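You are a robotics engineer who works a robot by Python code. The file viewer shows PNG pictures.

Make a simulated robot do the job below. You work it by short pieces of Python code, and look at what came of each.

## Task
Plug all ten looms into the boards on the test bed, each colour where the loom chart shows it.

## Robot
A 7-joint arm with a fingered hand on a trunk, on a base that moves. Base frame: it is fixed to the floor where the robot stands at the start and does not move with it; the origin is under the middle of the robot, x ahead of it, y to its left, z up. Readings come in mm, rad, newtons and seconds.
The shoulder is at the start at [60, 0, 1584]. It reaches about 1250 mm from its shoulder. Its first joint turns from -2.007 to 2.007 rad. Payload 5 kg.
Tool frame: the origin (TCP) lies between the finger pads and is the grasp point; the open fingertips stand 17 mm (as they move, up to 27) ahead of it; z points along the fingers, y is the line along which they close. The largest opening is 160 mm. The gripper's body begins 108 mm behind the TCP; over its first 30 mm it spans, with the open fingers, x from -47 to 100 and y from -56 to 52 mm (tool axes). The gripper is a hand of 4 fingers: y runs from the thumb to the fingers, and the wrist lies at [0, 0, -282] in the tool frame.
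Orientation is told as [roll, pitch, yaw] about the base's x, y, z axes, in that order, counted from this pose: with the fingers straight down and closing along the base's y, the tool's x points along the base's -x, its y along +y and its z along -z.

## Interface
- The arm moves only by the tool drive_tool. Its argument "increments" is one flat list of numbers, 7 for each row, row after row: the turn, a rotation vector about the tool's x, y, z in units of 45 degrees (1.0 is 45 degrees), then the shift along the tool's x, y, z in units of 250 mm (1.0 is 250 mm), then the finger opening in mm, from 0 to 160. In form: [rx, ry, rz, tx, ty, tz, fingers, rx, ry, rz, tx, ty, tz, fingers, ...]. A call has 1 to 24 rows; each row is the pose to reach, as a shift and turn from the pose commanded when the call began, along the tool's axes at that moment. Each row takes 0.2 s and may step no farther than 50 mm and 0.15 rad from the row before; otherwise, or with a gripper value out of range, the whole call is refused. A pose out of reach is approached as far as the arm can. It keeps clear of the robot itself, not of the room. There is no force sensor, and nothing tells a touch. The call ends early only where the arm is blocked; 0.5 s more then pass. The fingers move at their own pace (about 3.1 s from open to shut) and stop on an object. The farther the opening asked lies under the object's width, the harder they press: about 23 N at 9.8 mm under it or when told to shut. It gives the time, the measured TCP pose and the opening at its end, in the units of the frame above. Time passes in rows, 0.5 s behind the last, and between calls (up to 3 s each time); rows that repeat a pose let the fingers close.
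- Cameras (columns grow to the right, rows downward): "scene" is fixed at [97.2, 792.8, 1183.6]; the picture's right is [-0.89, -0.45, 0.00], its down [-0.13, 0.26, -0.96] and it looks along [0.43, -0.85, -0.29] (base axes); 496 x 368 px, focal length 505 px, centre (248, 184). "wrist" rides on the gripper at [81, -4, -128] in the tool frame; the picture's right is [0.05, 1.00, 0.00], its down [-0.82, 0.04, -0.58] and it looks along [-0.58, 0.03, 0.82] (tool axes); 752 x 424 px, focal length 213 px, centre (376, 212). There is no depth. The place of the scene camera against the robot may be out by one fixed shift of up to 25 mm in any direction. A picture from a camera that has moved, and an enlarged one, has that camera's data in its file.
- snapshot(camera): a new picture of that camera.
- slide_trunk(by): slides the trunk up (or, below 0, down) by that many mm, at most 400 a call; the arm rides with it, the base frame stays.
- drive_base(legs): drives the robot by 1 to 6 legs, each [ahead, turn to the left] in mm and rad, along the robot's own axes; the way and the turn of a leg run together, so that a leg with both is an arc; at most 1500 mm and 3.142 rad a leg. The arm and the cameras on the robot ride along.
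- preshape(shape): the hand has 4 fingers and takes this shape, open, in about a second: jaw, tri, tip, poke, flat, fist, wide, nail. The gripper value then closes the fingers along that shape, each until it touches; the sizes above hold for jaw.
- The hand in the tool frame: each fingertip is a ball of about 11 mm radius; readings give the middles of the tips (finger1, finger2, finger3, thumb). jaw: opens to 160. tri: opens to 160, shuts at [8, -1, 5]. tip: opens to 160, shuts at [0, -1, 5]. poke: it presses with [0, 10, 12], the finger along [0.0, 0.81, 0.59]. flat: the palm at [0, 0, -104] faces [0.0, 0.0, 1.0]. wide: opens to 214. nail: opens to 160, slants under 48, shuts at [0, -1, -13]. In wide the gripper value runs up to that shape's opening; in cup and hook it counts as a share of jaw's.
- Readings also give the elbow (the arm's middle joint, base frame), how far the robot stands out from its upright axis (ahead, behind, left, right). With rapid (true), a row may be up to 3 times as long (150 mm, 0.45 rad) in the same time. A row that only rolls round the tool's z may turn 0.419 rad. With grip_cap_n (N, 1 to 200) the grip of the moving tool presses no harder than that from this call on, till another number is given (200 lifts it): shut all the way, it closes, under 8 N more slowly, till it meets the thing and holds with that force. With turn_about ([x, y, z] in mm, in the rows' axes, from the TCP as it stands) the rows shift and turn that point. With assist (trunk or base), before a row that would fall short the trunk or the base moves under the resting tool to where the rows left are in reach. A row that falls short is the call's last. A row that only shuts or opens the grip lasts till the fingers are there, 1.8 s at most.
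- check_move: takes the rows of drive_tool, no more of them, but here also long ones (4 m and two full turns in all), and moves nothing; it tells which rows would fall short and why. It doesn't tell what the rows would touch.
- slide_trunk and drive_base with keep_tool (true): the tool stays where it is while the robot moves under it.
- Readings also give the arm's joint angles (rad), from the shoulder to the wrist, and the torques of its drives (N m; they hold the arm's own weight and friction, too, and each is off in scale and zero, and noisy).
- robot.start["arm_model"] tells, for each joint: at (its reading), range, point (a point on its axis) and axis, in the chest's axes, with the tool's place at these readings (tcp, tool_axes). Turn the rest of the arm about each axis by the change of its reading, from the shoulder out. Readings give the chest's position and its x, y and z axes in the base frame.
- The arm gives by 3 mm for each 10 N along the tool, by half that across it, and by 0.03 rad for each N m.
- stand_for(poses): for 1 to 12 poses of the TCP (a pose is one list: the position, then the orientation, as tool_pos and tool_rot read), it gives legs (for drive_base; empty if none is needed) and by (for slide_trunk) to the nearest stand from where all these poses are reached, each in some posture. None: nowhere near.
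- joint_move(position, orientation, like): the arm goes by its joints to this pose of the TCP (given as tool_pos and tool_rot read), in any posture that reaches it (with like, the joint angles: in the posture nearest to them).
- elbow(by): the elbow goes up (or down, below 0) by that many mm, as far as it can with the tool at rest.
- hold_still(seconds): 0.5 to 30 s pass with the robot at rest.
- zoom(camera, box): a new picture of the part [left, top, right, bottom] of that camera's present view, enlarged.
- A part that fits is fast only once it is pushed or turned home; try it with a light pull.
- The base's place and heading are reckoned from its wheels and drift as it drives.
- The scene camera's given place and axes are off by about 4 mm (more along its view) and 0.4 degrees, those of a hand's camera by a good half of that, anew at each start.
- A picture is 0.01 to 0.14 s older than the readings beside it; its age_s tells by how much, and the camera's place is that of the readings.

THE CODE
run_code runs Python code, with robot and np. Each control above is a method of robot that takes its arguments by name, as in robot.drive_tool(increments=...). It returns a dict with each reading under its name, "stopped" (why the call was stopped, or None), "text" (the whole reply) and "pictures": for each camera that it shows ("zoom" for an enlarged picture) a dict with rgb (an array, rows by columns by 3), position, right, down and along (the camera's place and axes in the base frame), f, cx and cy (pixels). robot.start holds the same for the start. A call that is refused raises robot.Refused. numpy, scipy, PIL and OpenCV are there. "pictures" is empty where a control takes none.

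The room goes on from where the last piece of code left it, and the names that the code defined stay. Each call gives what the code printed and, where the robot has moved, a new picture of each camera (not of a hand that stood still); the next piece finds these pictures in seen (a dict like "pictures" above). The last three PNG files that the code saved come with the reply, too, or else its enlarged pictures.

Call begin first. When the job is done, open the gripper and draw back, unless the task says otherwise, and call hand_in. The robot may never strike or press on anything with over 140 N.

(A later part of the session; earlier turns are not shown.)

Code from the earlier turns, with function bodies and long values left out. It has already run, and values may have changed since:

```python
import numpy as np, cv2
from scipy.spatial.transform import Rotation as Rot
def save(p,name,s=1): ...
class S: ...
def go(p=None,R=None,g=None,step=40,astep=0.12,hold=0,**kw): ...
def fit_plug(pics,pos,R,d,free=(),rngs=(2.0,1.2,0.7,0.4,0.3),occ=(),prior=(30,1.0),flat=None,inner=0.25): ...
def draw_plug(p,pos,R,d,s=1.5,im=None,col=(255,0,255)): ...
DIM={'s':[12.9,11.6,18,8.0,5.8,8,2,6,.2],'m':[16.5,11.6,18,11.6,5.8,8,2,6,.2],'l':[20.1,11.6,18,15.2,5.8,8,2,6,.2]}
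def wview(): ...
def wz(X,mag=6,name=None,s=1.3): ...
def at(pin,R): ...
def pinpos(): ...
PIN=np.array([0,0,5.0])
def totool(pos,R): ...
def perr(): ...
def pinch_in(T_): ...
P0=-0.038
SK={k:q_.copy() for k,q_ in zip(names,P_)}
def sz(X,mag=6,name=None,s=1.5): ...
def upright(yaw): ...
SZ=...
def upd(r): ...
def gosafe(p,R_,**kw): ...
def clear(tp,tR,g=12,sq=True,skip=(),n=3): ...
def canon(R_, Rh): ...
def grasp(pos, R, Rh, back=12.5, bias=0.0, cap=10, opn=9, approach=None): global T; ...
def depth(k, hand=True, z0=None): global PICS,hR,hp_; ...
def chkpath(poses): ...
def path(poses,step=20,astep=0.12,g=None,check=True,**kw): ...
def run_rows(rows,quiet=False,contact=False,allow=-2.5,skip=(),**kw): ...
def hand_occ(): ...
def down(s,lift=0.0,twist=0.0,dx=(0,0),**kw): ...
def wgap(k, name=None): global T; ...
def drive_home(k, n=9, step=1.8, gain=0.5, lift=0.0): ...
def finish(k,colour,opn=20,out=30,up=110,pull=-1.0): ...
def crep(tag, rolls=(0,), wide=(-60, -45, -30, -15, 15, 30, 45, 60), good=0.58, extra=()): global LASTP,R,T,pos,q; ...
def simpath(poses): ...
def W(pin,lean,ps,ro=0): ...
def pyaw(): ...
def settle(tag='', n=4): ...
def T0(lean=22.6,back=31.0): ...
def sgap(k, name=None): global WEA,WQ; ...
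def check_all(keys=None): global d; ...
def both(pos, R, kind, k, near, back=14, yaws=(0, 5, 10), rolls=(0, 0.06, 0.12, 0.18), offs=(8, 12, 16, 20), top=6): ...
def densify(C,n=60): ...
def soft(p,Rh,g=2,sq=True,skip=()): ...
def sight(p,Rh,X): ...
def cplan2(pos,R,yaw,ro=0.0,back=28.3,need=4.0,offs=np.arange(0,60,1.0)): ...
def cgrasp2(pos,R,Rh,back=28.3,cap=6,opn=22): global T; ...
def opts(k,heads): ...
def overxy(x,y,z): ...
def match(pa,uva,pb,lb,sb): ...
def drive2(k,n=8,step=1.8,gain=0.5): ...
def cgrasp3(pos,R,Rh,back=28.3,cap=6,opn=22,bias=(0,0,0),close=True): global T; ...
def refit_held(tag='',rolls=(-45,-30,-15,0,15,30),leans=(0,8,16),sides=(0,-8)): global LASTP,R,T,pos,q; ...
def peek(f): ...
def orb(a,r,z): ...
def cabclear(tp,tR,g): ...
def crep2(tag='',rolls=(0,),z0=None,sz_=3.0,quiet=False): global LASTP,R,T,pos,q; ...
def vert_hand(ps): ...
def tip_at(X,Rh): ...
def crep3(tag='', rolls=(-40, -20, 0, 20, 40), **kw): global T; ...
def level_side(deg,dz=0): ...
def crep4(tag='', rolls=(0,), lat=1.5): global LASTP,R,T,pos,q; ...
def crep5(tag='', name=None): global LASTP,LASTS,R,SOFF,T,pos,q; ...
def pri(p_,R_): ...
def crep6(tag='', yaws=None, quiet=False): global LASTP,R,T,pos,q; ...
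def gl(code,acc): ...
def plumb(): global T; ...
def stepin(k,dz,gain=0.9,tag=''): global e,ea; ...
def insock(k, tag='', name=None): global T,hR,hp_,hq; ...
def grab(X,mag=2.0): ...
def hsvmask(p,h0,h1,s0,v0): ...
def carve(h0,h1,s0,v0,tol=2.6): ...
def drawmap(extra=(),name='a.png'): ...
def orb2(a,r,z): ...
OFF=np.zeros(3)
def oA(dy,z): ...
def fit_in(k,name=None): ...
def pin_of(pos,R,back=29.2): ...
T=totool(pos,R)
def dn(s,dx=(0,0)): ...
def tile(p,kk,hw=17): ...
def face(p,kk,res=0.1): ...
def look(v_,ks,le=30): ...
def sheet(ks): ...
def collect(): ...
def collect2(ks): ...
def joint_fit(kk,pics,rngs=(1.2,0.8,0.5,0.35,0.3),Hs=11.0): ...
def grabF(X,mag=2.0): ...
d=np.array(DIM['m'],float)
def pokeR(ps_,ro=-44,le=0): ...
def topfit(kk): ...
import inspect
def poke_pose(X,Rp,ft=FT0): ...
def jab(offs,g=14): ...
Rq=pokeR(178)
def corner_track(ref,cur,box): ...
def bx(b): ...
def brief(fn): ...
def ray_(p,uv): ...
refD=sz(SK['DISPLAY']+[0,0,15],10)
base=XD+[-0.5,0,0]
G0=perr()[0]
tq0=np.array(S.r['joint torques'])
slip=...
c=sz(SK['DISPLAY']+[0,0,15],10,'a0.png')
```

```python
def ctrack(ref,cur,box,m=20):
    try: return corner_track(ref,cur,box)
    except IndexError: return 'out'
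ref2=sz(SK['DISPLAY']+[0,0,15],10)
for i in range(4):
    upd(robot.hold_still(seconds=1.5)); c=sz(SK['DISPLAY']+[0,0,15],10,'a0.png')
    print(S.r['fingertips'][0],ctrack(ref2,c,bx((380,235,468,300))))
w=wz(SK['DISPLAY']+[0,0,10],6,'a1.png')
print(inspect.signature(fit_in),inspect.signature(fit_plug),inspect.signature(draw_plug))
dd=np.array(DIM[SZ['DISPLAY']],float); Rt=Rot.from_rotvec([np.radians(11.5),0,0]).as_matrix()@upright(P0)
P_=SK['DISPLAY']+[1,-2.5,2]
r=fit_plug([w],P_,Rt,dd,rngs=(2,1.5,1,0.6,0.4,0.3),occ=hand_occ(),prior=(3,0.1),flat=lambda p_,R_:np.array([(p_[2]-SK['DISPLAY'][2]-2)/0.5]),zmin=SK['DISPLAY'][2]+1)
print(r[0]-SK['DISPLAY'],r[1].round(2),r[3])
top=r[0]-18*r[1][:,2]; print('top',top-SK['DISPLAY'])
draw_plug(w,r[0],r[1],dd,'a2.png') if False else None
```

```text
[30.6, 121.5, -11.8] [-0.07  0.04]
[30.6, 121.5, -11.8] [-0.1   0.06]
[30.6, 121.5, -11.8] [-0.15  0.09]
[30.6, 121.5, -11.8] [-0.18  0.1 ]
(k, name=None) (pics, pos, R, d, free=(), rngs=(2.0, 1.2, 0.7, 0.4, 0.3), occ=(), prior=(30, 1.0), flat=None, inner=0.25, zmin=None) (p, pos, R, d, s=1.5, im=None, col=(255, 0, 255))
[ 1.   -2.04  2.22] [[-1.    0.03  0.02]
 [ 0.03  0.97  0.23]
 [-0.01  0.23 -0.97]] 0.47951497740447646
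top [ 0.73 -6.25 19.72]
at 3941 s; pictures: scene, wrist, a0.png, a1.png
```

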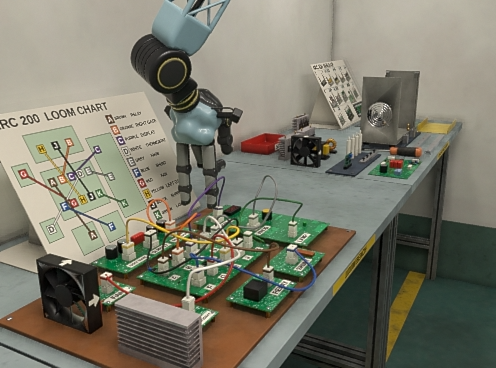

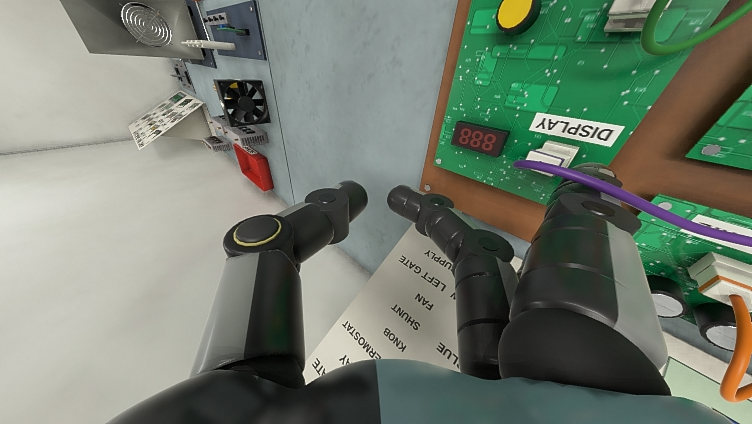

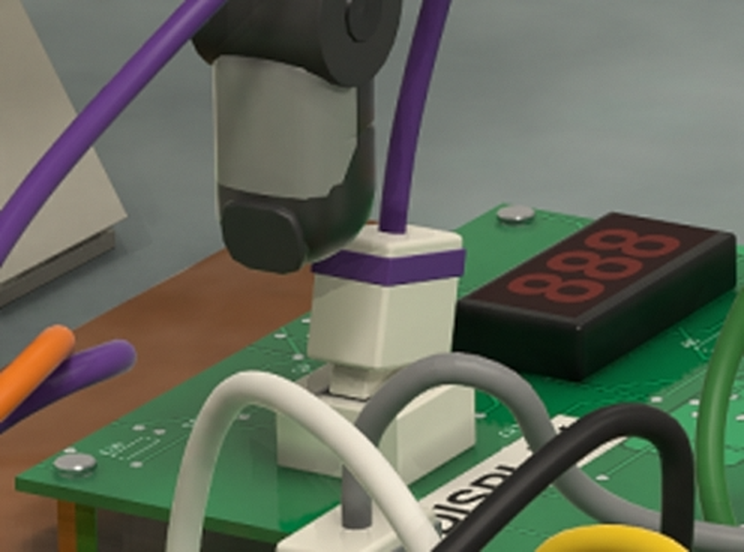

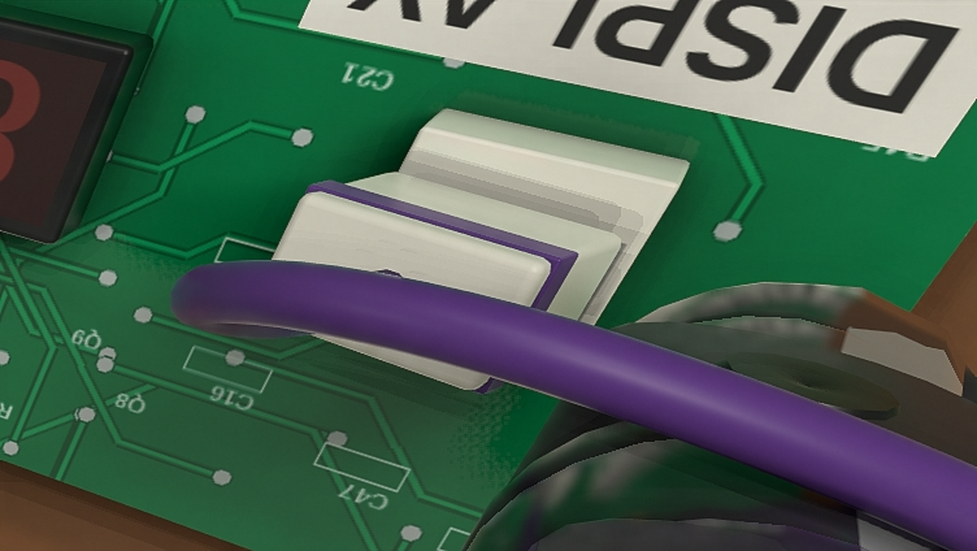

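```python
pinD=SK['DISPLAY']+[0.8,-2,11]
for ps in (88,268,358):
    for le in (-15,0,15):
        for ro in (0.04,0.15):
            p_,R_=W(pinD,le,ps,ro)
            cs=sorted(clear(p_,R_,g=9,sq=True,skip=('DISPLAY','DISPLAYplug'))+clear(p_,R_,g=24,sq=False,skip=('DISPLAY','DISPLAYplug')))[:3]
            print(ps,le,ro,R_[:,2].round(2),R_[:,1].round(2),cs)
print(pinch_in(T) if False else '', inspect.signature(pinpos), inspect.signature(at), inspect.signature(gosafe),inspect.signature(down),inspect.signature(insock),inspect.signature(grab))
for fn in (W,at,pinpos,down,fit_in,insock,grab): brief(fn)
sz(SK['DISPLAY']+[30,0,15],2,'a0.png')
```

```text
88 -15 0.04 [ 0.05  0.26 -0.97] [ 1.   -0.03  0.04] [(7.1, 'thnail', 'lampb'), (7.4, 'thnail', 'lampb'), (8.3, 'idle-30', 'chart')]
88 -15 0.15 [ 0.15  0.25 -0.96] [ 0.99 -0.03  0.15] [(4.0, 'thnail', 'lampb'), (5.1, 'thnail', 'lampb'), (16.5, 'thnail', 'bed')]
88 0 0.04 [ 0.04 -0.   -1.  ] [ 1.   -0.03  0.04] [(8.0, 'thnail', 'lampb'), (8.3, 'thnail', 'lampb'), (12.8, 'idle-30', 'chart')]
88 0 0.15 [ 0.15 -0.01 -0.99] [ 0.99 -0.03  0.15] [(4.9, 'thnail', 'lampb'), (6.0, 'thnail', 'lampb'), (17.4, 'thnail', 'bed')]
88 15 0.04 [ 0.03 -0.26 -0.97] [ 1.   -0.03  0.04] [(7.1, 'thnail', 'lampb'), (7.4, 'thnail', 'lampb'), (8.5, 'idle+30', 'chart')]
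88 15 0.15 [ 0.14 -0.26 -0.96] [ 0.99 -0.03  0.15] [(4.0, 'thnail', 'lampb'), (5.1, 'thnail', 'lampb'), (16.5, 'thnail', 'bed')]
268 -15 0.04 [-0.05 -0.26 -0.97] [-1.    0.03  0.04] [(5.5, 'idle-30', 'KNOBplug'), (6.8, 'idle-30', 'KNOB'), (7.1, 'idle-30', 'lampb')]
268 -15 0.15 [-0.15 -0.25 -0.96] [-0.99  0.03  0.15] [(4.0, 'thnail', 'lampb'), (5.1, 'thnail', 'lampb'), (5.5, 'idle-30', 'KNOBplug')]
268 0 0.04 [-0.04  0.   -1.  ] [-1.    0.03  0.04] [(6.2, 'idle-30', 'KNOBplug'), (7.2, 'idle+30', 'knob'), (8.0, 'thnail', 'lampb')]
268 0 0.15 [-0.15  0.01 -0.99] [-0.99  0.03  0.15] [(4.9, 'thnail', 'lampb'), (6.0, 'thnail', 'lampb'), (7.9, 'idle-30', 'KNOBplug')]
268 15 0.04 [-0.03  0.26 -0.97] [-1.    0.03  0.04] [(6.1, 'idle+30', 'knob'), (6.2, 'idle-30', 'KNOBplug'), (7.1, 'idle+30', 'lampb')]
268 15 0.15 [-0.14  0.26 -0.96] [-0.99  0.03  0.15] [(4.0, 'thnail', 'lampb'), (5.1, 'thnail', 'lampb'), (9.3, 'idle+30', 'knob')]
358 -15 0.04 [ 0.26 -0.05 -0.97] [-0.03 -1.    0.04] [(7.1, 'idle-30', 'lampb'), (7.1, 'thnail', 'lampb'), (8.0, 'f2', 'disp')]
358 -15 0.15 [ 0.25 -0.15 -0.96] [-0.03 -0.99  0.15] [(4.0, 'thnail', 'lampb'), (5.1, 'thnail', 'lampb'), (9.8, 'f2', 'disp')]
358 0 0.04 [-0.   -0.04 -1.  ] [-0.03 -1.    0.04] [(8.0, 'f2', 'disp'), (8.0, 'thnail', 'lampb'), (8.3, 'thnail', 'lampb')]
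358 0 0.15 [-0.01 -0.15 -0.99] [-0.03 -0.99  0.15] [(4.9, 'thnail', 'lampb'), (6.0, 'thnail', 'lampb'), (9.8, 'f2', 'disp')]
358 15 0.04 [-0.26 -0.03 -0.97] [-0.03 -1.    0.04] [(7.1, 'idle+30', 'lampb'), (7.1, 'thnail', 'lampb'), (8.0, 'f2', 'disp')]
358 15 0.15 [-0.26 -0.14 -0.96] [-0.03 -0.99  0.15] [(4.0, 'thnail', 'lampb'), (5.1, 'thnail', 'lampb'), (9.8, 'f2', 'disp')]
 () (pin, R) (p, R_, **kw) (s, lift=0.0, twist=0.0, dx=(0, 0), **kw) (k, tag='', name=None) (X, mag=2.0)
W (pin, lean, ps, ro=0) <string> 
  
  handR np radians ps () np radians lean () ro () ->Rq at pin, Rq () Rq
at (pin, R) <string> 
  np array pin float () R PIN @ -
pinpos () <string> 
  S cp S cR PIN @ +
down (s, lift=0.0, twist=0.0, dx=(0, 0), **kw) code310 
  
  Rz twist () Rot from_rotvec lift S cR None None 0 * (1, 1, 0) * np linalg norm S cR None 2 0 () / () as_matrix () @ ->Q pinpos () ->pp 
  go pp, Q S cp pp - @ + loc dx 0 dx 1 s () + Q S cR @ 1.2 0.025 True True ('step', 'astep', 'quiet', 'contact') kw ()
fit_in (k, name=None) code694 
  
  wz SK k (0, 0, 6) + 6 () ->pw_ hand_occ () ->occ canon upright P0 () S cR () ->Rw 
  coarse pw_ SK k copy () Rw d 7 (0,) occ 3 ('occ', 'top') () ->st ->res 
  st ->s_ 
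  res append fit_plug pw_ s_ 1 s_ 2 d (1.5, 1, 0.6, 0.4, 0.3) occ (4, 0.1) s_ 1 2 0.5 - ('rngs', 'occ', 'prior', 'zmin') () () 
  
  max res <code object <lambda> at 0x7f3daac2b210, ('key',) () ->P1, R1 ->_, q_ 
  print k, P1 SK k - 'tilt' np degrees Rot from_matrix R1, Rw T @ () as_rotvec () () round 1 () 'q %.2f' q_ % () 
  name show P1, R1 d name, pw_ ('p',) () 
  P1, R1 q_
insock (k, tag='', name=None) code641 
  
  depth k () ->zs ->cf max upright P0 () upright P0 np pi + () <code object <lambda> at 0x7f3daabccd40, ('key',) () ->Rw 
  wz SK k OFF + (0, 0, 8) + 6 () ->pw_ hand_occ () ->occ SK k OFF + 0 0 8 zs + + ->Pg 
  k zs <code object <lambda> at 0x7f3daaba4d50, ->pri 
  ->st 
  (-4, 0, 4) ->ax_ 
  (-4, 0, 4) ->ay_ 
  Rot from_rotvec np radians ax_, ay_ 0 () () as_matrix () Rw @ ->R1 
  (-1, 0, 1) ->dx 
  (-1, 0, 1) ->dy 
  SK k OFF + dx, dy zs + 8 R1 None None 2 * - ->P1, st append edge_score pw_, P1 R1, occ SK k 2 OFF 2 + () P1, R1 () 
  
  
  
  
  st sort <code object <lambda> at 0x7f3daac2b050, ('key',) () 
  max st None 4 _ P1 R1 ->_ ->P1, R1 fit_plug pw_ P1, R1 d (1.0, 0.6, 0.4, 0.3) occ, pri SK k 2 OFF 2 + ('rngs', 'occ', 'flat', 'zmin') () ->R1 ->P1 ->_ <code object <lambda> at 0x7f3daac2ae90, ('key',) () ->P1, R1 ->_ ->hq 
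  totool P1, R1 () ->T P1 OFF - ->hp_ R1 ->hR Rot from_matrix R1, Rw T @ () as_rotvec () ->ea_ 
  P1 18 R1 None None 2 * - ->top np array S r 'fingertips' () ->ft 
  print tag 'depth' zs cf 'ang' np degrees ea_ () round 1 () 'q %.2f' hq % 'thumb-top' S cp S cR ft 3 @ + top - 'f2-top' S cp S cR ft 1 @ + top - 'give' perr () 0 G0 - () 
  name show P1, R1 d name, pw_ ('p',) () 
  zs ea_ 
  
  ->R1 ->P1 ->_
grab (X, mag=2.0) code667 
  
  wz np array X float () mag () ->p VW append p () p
at 3941 s; pictures: a0.png
```

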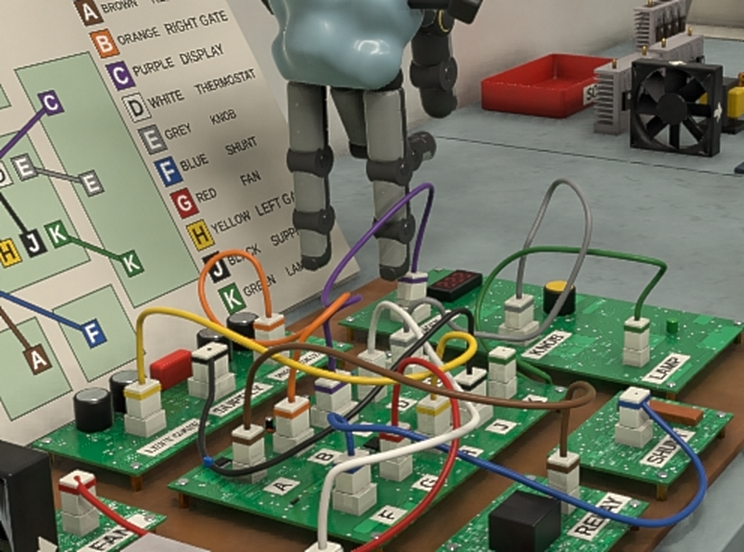

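```python
go(poke_pose(base+[12,14,10],Rq),Rq,step=4,skip=('DISPLAYplug',),contact=True,quiet=True)
go(poke_pose(base+[26,12,14],Rq),Rq,step=4,skip=('DISPLAYplug',),contact=True,quiet=True)
c=sz(SK['DISPLAY']+[0,0,15],10); print(ctrack(ref2,c,bx((380,235,468,300))))
go(poke_pose(base+[26,10,90],Rq),Rq,step=10,skip=('DISPLAYplug',),contact=True,quiet=True)
go(poke_pose(base+[20,10,170],Rq),Rq,step=15,skip=('DISPLAYplug',),contact=True,quiet=True)
c=sz(SK['DISPLAY']+[0,0,15],10,'a0.png'); print(ctrack(ref2,c,bx((380,235,468,300))))
for fn in (grasp,cgrasp3,run_rows,go,wgap,sgap): brief(fn)
print(PIN,OFF,S.cg)
```

```text
[0.03 0.07]
[0.02 0.06]
grasp (pos, R, Rh, back=12.5, bias=0.0, cap=10, opn=9, approach=None) <string> 
  
  canon R Rh () ->R abs Rh None None 1 R None None 1 @ () 0.7 bool(>) d 0 d 1 ->wd 
  Rh back bias <code object pinof at 0x7f3dab7ba730, fi ->pinof 
  pinof pos, R () ->pin clear at pin Rh () Rh wd, opn + False 2 ('n',) () ->c1 clear at pin Rh () Rh wd 2 - True 2 ('n',) () ->c2 print 'clear' c1, c2 () 
  approach Rh None None 0 16 * Rh None None 2 6 * - np array approach float () ->ap 
  gosafe at pin, ap + Rh () Rh wd, opn + 8 0.08 2 True ('g', 'step', 'astep', 'hold', 'quiet') () 
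  refit pos, R 8 () ->pos, R ->q_, q_ 0.5 bool(>) 
  go at pinof pos, R () Rh () Rh 3 True ('step', 'quiet') () 
  range 2 () ->it 
  refit pos, R 4 True ('quiet',) () ->p2 ->R2 ->q_, pinof p2 R2 () pinpos () - ->e print 'around' pinch_in totool p2 R2 () () round q_ 2 () () 
  q_ 0.55 bool(<) 
  p2 R2 ->R, pos 
  np linalg norm e () 0.3 bool(>) go at pinof pos, R () Rh () Rh 3 True ('step', 'quiet') () 
  np linalg norm e () 1.2 bool(<) 
  
  totool pos, R () ->T go 0 5 cap True ('g', 'hold', 'grip_cap_n', 'quiet') () rep 'closed' 1.0 ('sig',) ()
cgrasp3 (pos, R, Rh, back=28.3, cap=6, opn=22, bias=(0, 0, 0), close=True) code565 
  
  canon R Rh () ->R Rh back bias <code object <lambda> at 0x7f3daabcc030, ->pinof 
  gosafe at pinof pos, R () Rh None None 0 18 * + Rh None None 2 22 * - Rh () Rh opn 8 0.06 True ('g', 'step', 'astep', 'quiet') () 
  gosafe at pinof pos, R () Rh None None 0 16 * + Rh None None 2 4 * - Rh () Rh 5 2 True ('step', 'hold', 'quiet') () 
  refit pos, R 8 () ->pos, R ->q_, q_ 0.5 bool(>) 
  go at pinof pos, R () Rh () Rh 3 True ('step', 'quiet') () 
  range 2 () ->it 
  refit pos, R 4 True ('quiet',) () ->p2, R2 ->q_, pinof p2, R2 () pinpos () - ->e print 'around' pinch_in totool p2, R2 () () round q_ 2 () () 
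  q_ 0.55 bool(<) 
  p2, R2 ->R, pos 
  np linalg norm e () 0.3 bool(>) go at pinof pos, R () Rh () Rh 3 True ('step', 'quiet') () 
  np linalg norm e () 1.2 bool(<) 
  
  totool pos, R () ->T 
  close go 9 3 True ('g', 'hold', 'quiet') () go 0 5 cap True ('g', 'hold', 'grip_cap_n', 'quiet') () crep 'closed' (0, 15, -15) ('rolls',) ()
run_rows (rows, quiet=False, contact=False, allow=-2.5, skip=(), **kw) <string> 
  
  S cg 3 < ->sq np clip perr () 0 -6 6 () contact 1 0 * ->gv clear S cp gv + S cR max S g 2 () sq, skip 1 ('skip', 'n') () 0 0 ->c0 
  enumerate rows () ->j ->p, R_ ->g 
  j p, rows j 1 - 0 
  clear p, gv + R_, g 3 bool(<) max S g 2 () g g 3 < skip 1 ('skip', 'n') () 0 ->c 
  c 0 min allow, contact 1.5 0 - c0 0.5 - () bool(<) print 'GUARD row' j, c p () RuntimeError 'guard' () 
  
  _run_rows rows quiet, contact ('quiet', 'contact') kw ()
go (p=None, R=None, g=None, step=40, astep=0.12, hold=0, **kw) <string> 
  
  p S cp copy () np array p float () ->p 
  R S cR copy () np ndim R () 1 bool(==) rpy2R R () np array R () ->R 
  g S cg g ->g 
  rows_to S cp S cR p, R g step, astep () p, R g hold * + ->rows 
  run_rows rows kw ()
wgap (k, name=None) <string> 
  
  S cp copy () S cR copy () ->cR, cp S pos copy () S R copy () S ->cp S ->cR 
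  
  wz SK k (0, 0, 0) + 4.5 () ->p wz SK k (0, 0, 6) + 6 () ->pw fromtool T () ->P0_, R0_ hand_occ () ->occ pinpos () ->pp pinch_in T () ->pi0 
  pi0 pp <code object <lambda> at 0x7f3daaf6fa60, ->pri ->res 
  ((0.8, 0.5, 0.35, 0.3), (1.6, 1, 0.6, 0. ->rg 
  res append fit_plug pw P0_, R0_ d rg, occ (5, 0.06) pri, P0_ 2 0.3 - ('rngs', 'occ', 'prior', 'flat', 'zmin') () () 
  res -1 3 0.85 bool(>) 
  
  max res <code object <lambda> at 0x7f3daac29df0, ('key',) () ->P1 ->R1 ->_, q_ 
  q_ 0.6 bool(>) totool P1 R1 () ->T 
  register p, k 9 () ->_, off ->cc pw 'position' off - ->c P1, off - 4 R1 None None 2 * + ->X X c - ->r_ r_ None 2 np linalg norm r_ None 2 () / ->h 
  X 2 X SK k - None 2 h @ r_ 2 * np linalg norm r_ None 2 () / - SK k 2 - 4 - ->z 
  max upright P0 () upright P0 np pi + () R1 <code object <lambda> at 0x7f3daabf0580, ('key',) () ->Rw Rot from_matrix R1 Rw T @ () as_rotvec () ->ea 
  ea ->WEA q_ cc ->WQ 
  name save draw_plug pw, P1 R1 d 1.3 () name () 
  cp, cR S ->cp S ->cR 
  print '  tip %.1f' z % 'cc %.2f q %.2f' cc q_ % 'ang' np degrees ea () round 1 () 'pin' pinch_in T () 'give' perr () 0 G0 - 'g' S g () z 
  
  cp, cR S ->cp S ->cR 
 
sgap (k, name=None) <string> 
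  
  0 None ->io 0 None ->contextlib 
  contextlib redirect_stdout io StringIO () () wgap k, name () ->zw None None None () 
  depth k () ->z, c WQ 0 1.0 ->WQ print '  tip %.1f' z % 'c' c '(wrist %.1f)' zw % 'q %.2f' WQ 0 % 'ang' np degrees WEA () round 1 () 'pin' pinch_in T () 'give' perr () 0 G0 - () z 
  
 
[0. 0. 5.] [-0.83 -3.06  1.01] 14
at 3947 s; pictures: scene, wrist, a0.png
```

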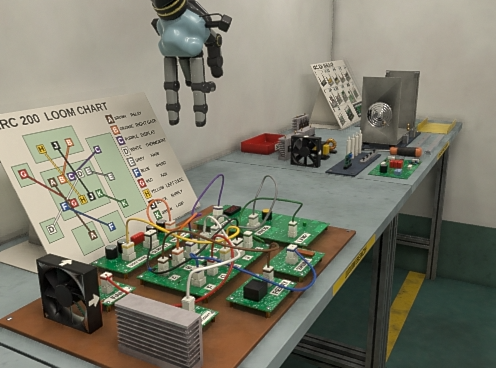

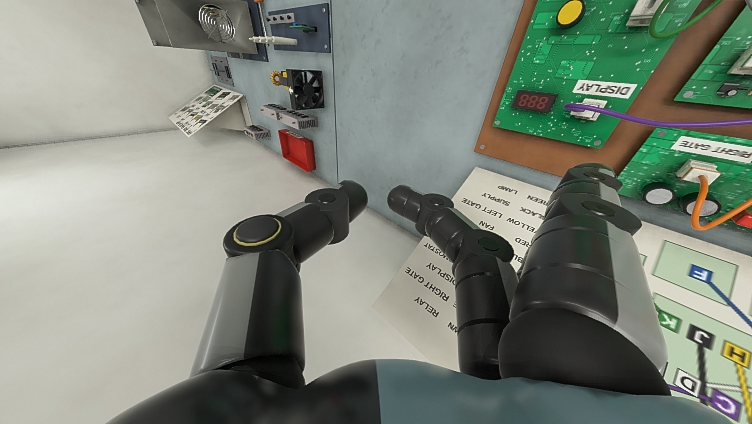

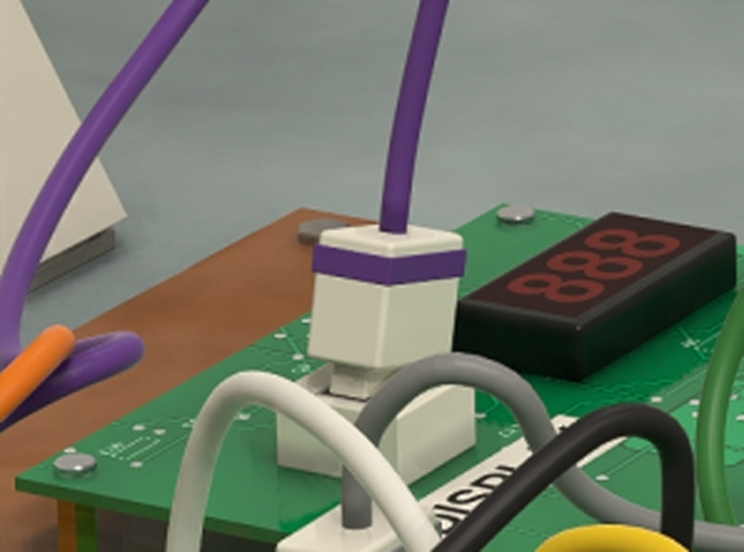

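```python
print(d); d=np.array(DIM[SZ['DISPLAY']],float)
pin0=pinpos(); pinH=SK['DISPLAY']+[0.8,-4,190]
poses=[]
for s_ in np.linspace(0,1,7)[1:]:
    poses.append(W(pin0+(pinH-pin0)*s_,0,178-90*s_,np.radians(-44)*(1-s_)+0.08*s_))
for p_,R_ in poses: print(p_.round(0),clear(p_,R_,g=26,sq=False)[:2])
simpath(poses+[W(pinD,0,88,0.08)])
print(chkpath(poses+[W(pinD,0,88,0.08)]))
sz(SK['DISPLAY']+[30,0,15],2,'a0.png')
```

```text
[16.5 11.6 18.  11.6  5.8  8.   2.   6.   0.2]
[ 633. -111. 1074.] [(116.4, 'idle-30', 'chart'), (177.1, 'idle+30', 'RGATEplug')]
[ 626.  -98. 1060.] [(100.8, 'idle-30', 'chart'), (177.9, 'idle+30', 'RGATEplug')]
[ 618.  -86. 1047.] [(89.5, 'idle-30', 'chart'), (185.3, 'idle+30', 'RGATEplug')]
[ 610.  -73. 1034.] [(85.3, 'idle-30', 'chart'), (183.0, 'f2nail', 'DISPLAYplug')]
[ 602.  -60. 1021.] [(90.1, 'idle-30', 'chart'), (172.0, 'f2nail', 'DISPLAYplug')]
[ 594.  -47. 1007.] [(104.8, 'idle-30', 'chart'), (157.8, 'thnail', 'DISPLAYplug')]
   [ 632. -113. 1069.] [ 0.15  1.04  0.37  1.35 -0.95  1.27 -0.68] 
   [ 625. -100. 1056.] [ 0.19  1.06  0.37  1.3  -0.76  1.26 -0.57] 
   [ 617.  -87. 1043.] [ 0.24  1.04  0.37  1.33 -0.61  1.16 -0.41] 
   [ 609.  -73. 1029.] [ 0.29  1.    0.37  1.42 -0.5   1.   -0.22] 
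   [ 602.  -60. 1016.] [ 0.32  0.95  0.36  1.56 -0.45  0.78  0.02] 
   [ 594.  -47. 1002.] [ 0.31  0.91  0.34  1.71 -0.52  0.54  0.37] 
   [594. -45. 823.] [ 0.26  1.21  0.28  1.58 -0.72  0.39  0.53] 
every row is in reach
fingertips at the last pose, as now bent (base frame): [[711.0, -12.0, 849.0], [608.0, -40.0, 823.0], [713.0, -72.0, 852.0], [571.0, -39.0, 823.0]]
at 3947 s; pictures: scene, wrist, a0.png
```

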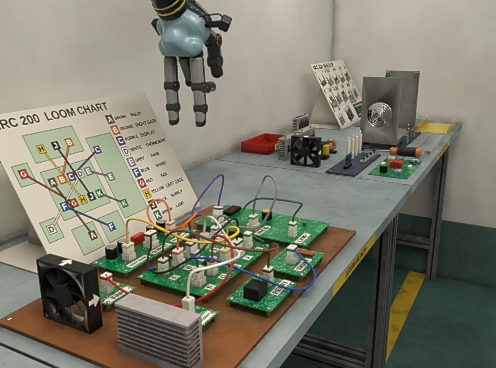

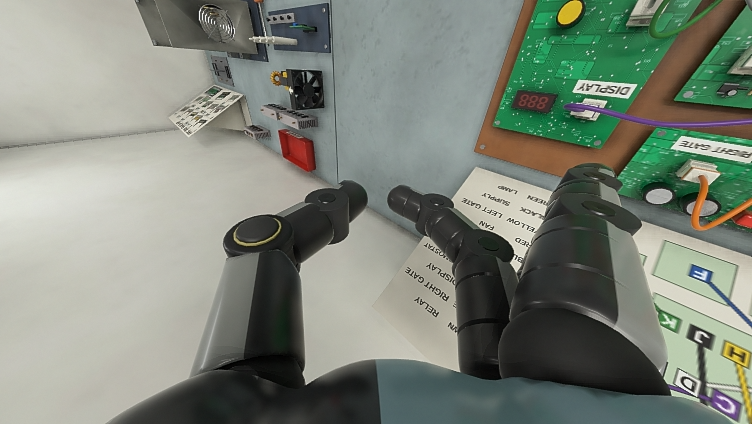

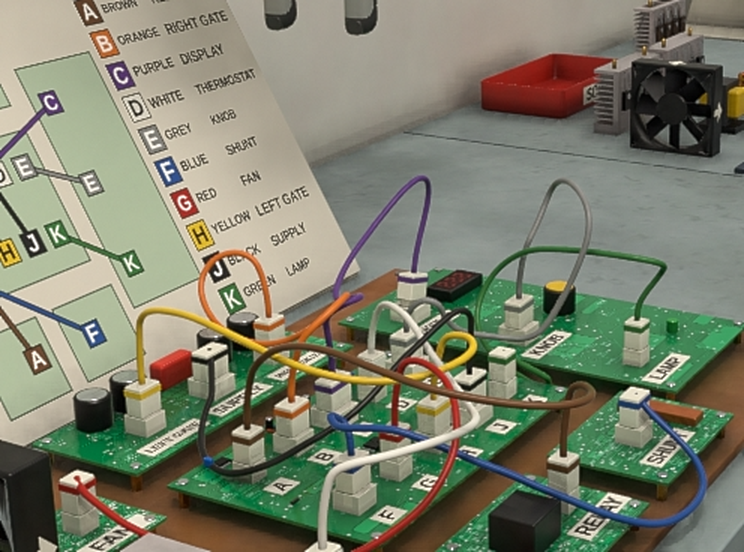

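```python
path(poses,step=20,g=30)
go(*W(SK['DISPLAY']+[-1,-4,115],0,88,0.08),step=15,quiet=True)
upd(robot.hold_still(seconds=0.6)); print(perr(),S.r['fingertips'])
sz(SK['DISPLAY']+[30,0,60],2.5,'a0.png'); w=wz(SK['DISPLAY']+[0,0,30],3,'a1.png')
```

```text
(array([-0.91,  0.  , -1.34]), array([0.  , 0.01, 0.  ])) [[30.6, 121.5, -11.8], [0.5, 26.7, 6.2], [-30.6, 125.1, -14.5], [-0.5, -26.7, 4.8]]
at 3953 s; pictures: scene, wrist, a0.png, a1.png
```

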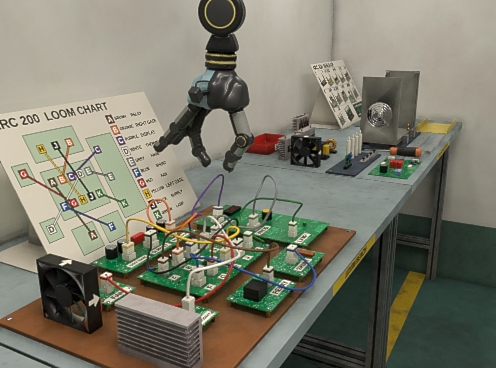

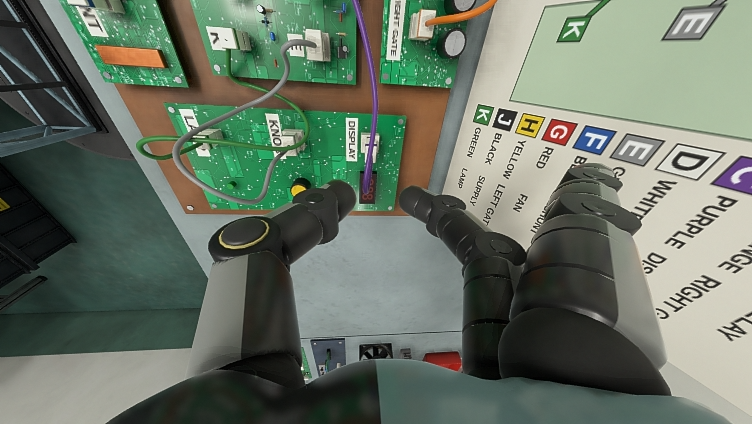

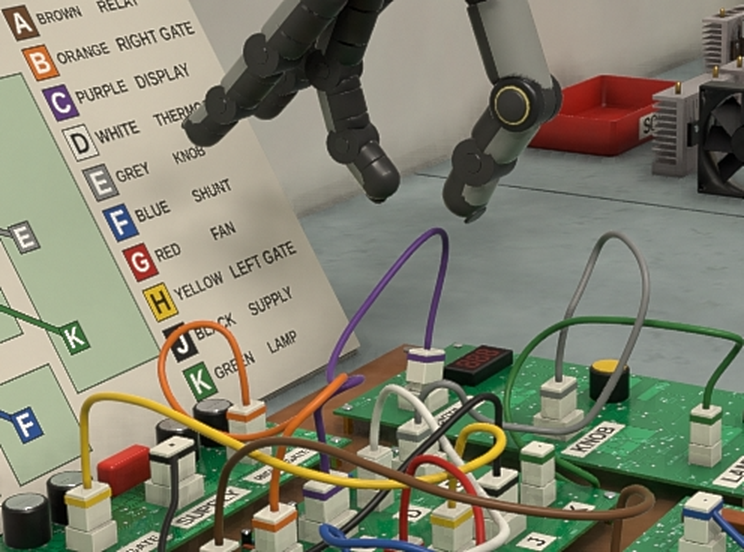

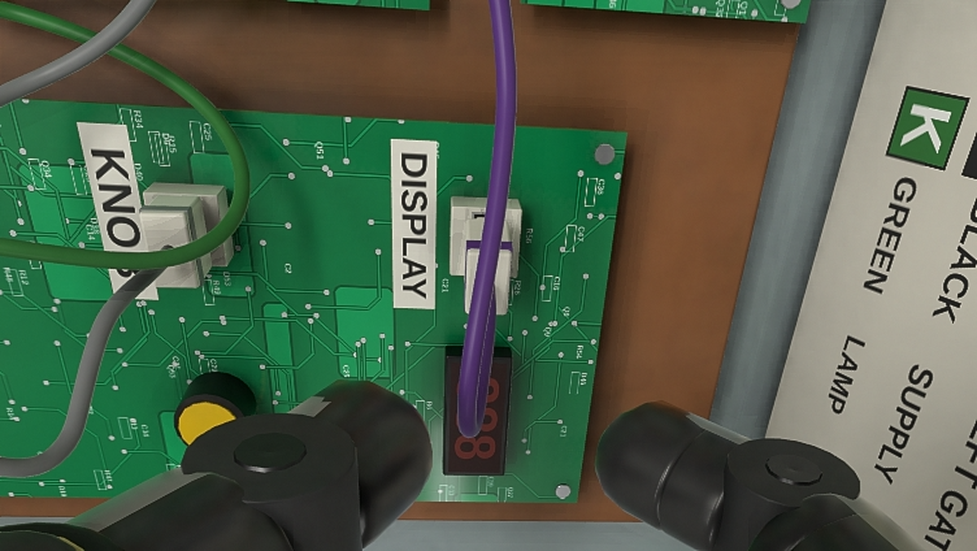

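```python
sv=sz(SK['DISPLAY']+[30,0,60],2.5); wv_=wview()
def tri2(pa,ua,pb,ub):
    o1,v1_=ray_(pa,ua); o2,v2_=ray_(pb,ub); t=np.linalg.lstsq(np.stack([v1_,-v2_],1),o2-o1,rcond=None)[0]; a=o1+t[0]*v1_; b=o2+t[1]*v2_; return ((a+b)/2).round(1),round(np.linalg.norm(a-b),1)
for a,b in (((203,382),(484,114)),((161,301),(530,126)),((143,262),(561,133)),((123,221),(596,141))):
    print(tri2(sv,np.array(a)/1.5,wv_,b))
p_,R_=W(SK['DISPLAY']+[0.8,-2,9],0,88,0.08)
print('idle tips at the end',p_+R_@np.array([30,126,-15]),p_+R_@np.array([-30.6,126,-15]))
go(*W(SK['DISPLAY']+[-1,-4,70],0,88,0.08),step=10,quiet=True)
go(*W(SK['DISPLAY']+[0.5,-4,36],0,88,0.08),step=8,quiet=True)
upd(robot.hold_still(seconds=0.6)); print(perr())
sz(SK['DISPLAY']+[30,0,30],3,'a0.png'); w=wz(SK['DISPLAY']+[0,0,15],4,'a1.png')
```

```text
(array([722.2, -12.6, 805.5]), np.float64(3.6))
(array([748.3, -14.5, 849.6]), np.float64(1.7))
(array([761. , -15.4, 871.8]), np.float64(4.2))
(array([772.7, -15.5, 894.7]), np.float64(3.8))
idle tips at the end [719.1  -18.89 851.03] [716.99 -79.45 851.03]
(array([-1.59,  0.91, -1.44]), array([0.  , 0.01, 0.  ]))
at 3957 s; pictures: scene, wrist, a0.png, a1.png
```

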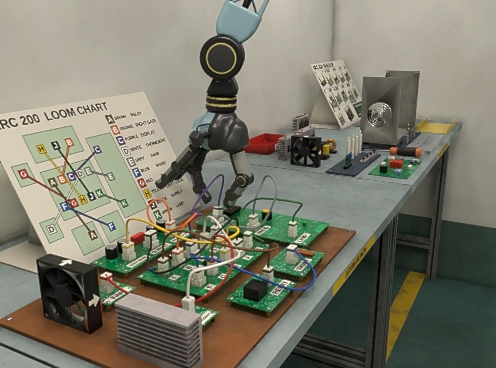

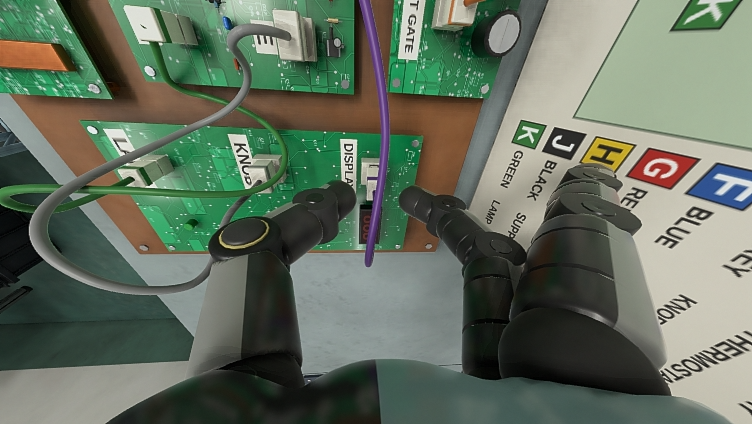

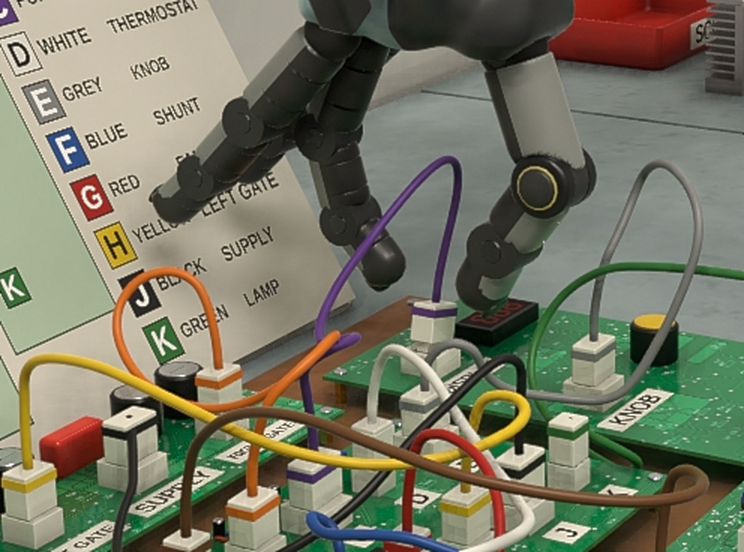

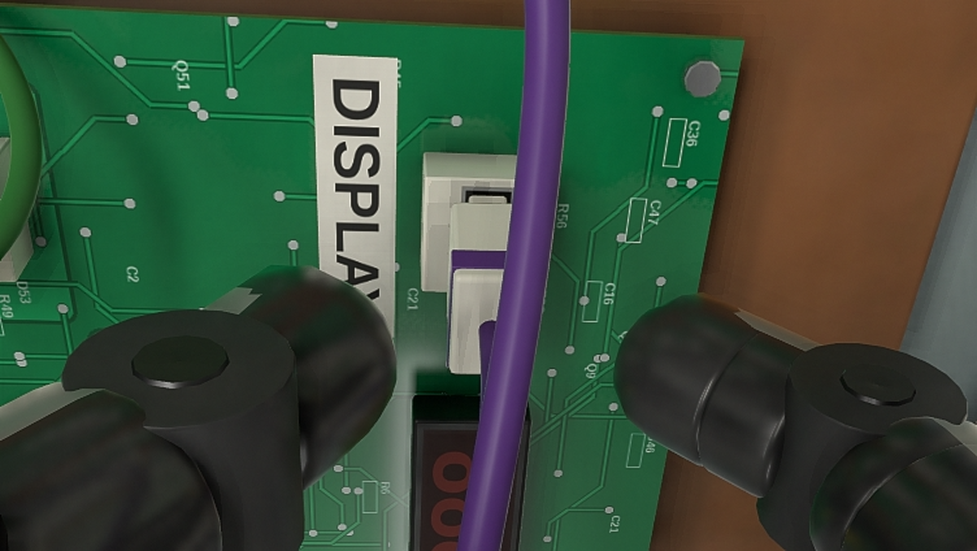

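```python
go(*W(SK['DISPLAY']+[0.5,-4.5,13.5],0,88,0.08),g=24,step=5,quiet=True,skip=('DISPLAYplug',))
upd(robot.hold_still(seconds=0.6)); print(perr(),S.r['fingertips'])
w=wz(SK['DISPLAY']+[0,0,8],6,'a1.png')
Rt=canon(Rot.from_rotvec([np.radians(13),0,0]).as_matrix()@upright(P0),S.cR)
res=[]
for dx in (-1,0,1,2):
  for dy in (-3.5,-2,-0.5):
    res.append(fit_plug([w],SK['DISPLAY']+[dx,dy,2.2],Rt,d,rngs=(1.2,0.8,0.6,0.4,0.3),occ=hand_occ(),prior=(3,0.05),flat=lambda p_,R_:np.array([(p_[2]-SK['DISPLAY'][2]-2.2)/0.7]),zmin=SK['DISPLAY'][2]+1))
r=max(res,key=lambda r:r[3]); print(r[0]-SK['DISPLAY'],r[1].round(2),r[3])
print('pinch in plug',pinch_in(totool(r[0],r[1])))
save(draw_plug(w,r[0],r[1],d,1.3),'a2.png')
sz(SK['DISPLAY']+[0,0,15],8,'a0.png')
```

```text
(array([-0.51,  0.87, -0.53]), array([0.  , 0.01, 0.  ])) [[30.0, 124.5, -14.7], [0.4, 22.4, 5.2], [-30.6, 125.1, -14.5], [0.6, -25.0, 3.9]]
[ 0.48 -3.32  2.43] [[ 1.   -0.02  0.02]
 [-0.02 -0.97  0.24]
 [ 0.01 -0.24 -0.97]] 0.5621028215085205
pinch in plug [  0.21  -1.47 -11.03]
at 3959 s; pictures: scene, wrist, a1.png, a2.png, a0.png
```

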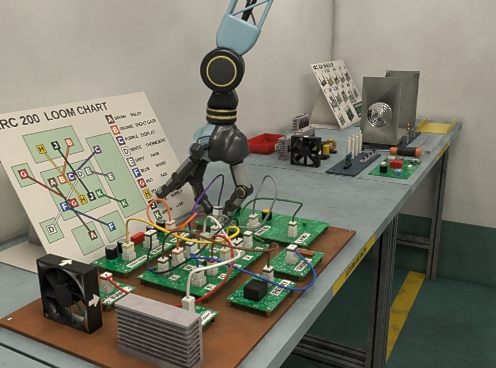

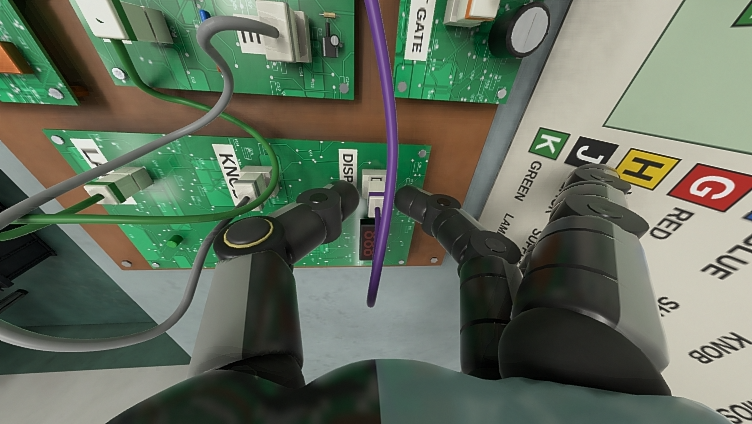

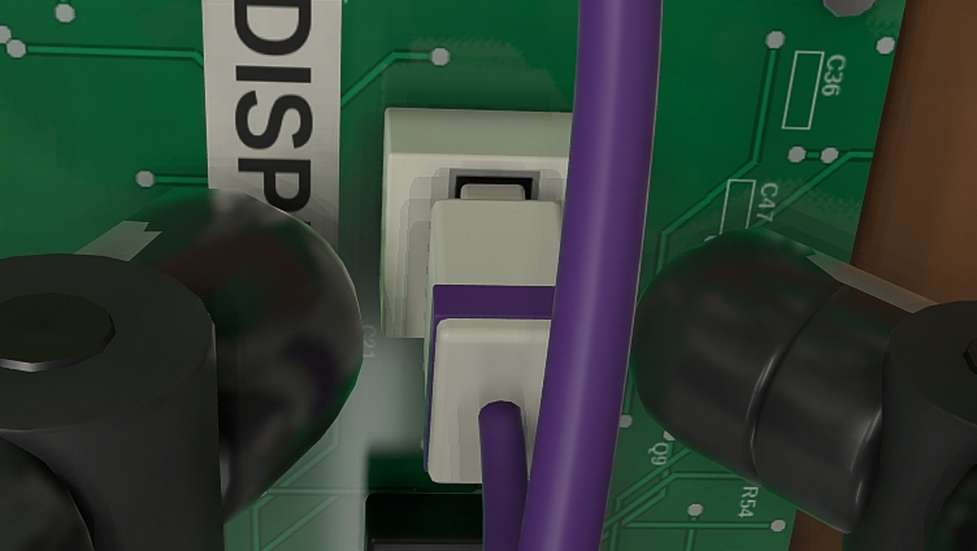

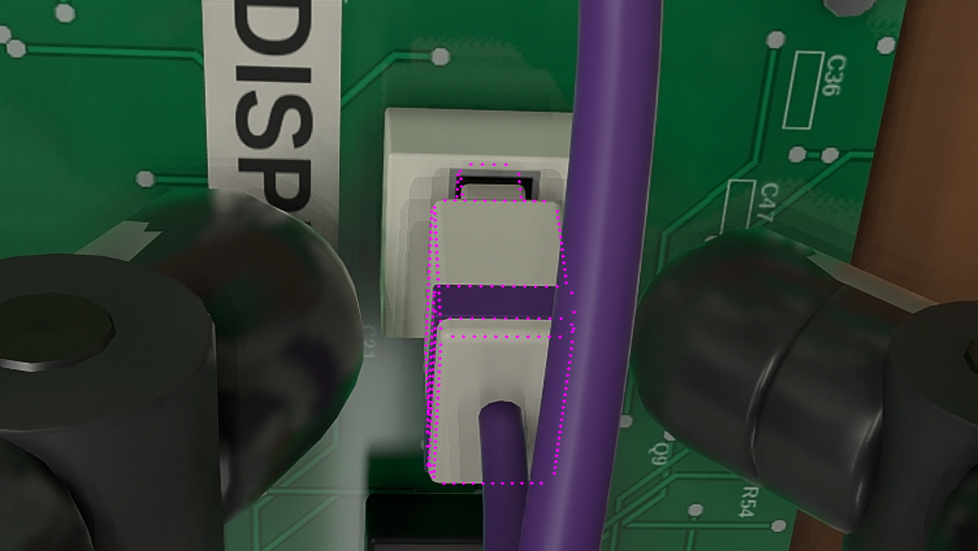

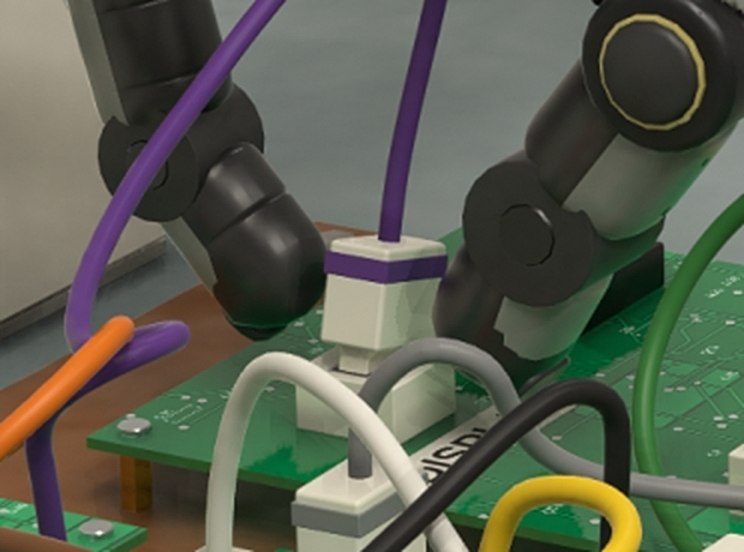

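```python
go(S.cp+[0,-0.7,1.5],S.cR,g=16,step=2,hold=2,quiet=True,skip=('DISPLAYplug','DISPLAY'))
G0=perr()[0]
go(g=0,hold=6,grip_cap_n=6,quiet=True,contact=True,skip=('DISPLAYplug','DISPLAY'))
print(S.g,S.r['fingertips'],perr()[0]-G0)
go(g=0,hold=4,grip_cap_n=22,quiet=True,contact=True,skip=('DISPLAYplug','DISPLAY'))
print(S.g,S.r['fingertips'],perr()[0]-G0)
c=sz(SK['DISPLAY']+[0,0,15],10,'a0.png'); print(ctrack(ref2,c,bx((330,225,430,290))))
w=wz(SK['DISPLAY']+[0,0,8],6,'a1.png')
```

```text
9.5 [[30.2, 94.8, 4.0], [0.1, 13.9, 6.7], [-29.8, 96.3, 4.3], [-0.2, -17.0, 3.5]] [-0.1  0.  -0.3]
8.9 [[30.2, 94.8, 4.0], [-0.1, 13.2, 4.9], [-29.3, 95.4, 4.6], [0.1, -15.3, 2.4]] [ 0.6  -1.11 -1.8 ]
[-19.51  -2.06]
at 3963 s; pictures: scene, wrist, a0.png, a1.png
```

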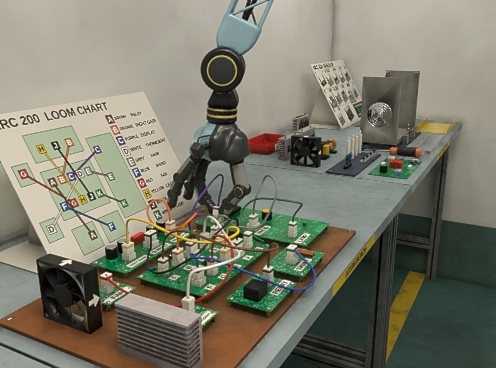

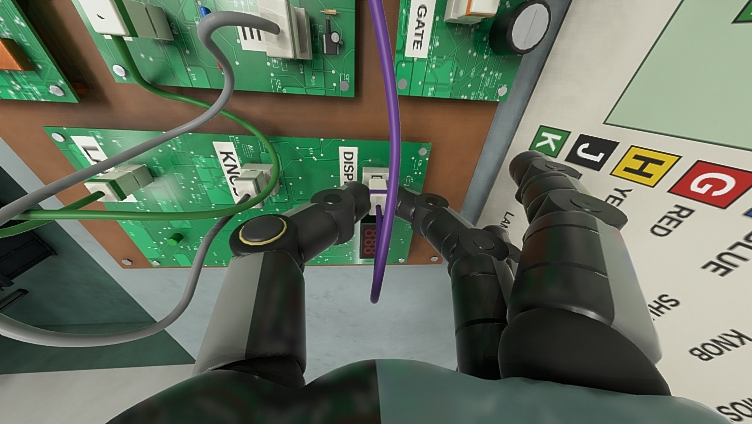

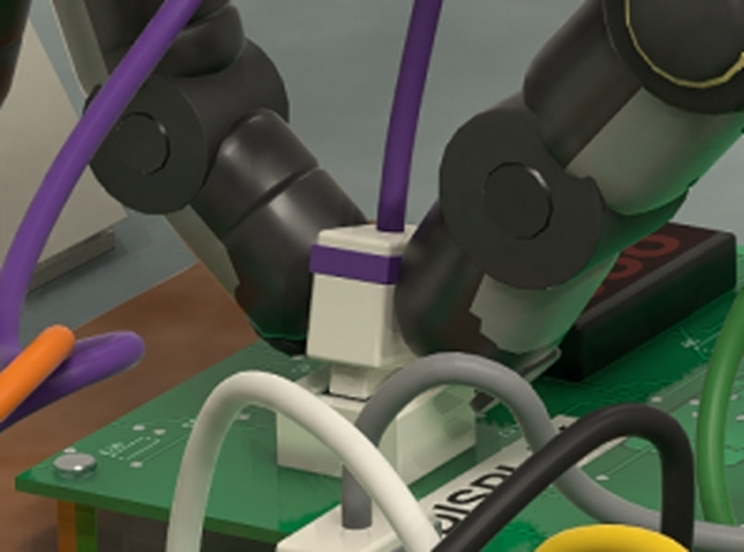

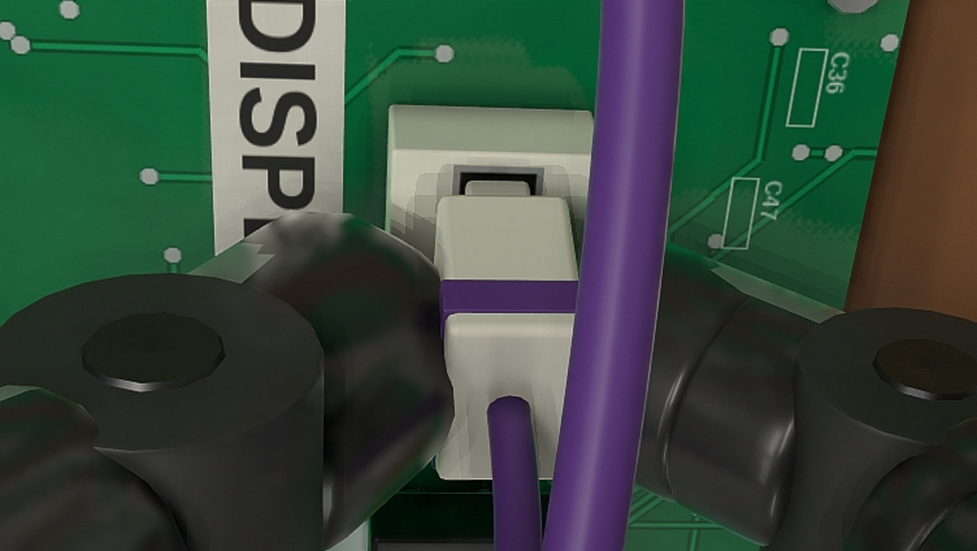

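```python
pin_s=pinpos(); G0=perr()[0]; SKP=('DISPLAYplug','DISPLAY')
def dstate(tag,name):
    c=sz(SK['DISPLAY']+[0,0,15],10,name)
    print(tag,'give',(perr()[0]-G0).round(1),'g',S.g,'tq',np.round(S.r['joint torques'],1)[[1,3]],'band vs start',ctrack(refD,c,bx((298,282,385,330))),depth('DISPLAY'))
dstate('0',None)
for n,(dy,dz,le) in enumerate(((1.4,-1.2,-2),(2.6,-2.6,-4),(3.4,-4.2,-6))):
    go(*W(pin_s+[0,dy,dz],le,88,0.08),step=1.2,astep=0.025,quiet=True,contact=True,skip=SKP)
    dstate((dy,dz),'a%d.png'%n)
print(S.cR[:,2])
```

```text
0 give [0. 0. 0.] g 8.9 tq [-48.3  -6.4] band vs start [  6.19 -19.59] (np.float64(-2.0), np.float64(1.38))
(1.4, -1.2) give [ 0.2 -1.6  1.1] g 8.8 tq [-46.7  -6.4] band vs start [  5.43 -19.59] (np.float64(-2.0), np.float64(1.36))
(2.6, -2.6) give [ 0.2 -2.5  2.4] g 8.8 tq [-45.9  -5.5] band vs start [  5.18 -19.59] (np.float64(-2.0), np.float64(1.34))
(3.4, -4.2) give [-1.  -3.2  2.9] g 8.9 tq [-42.4  -4.1] band vs start [  5.34 -19.59] (np.float64(-2.0), np.float64(1.34))
[ 0.08  0.1  -0.99]
at 3966 s; pictures: scene, wrist, a0.png, a1.png, a2.png
```

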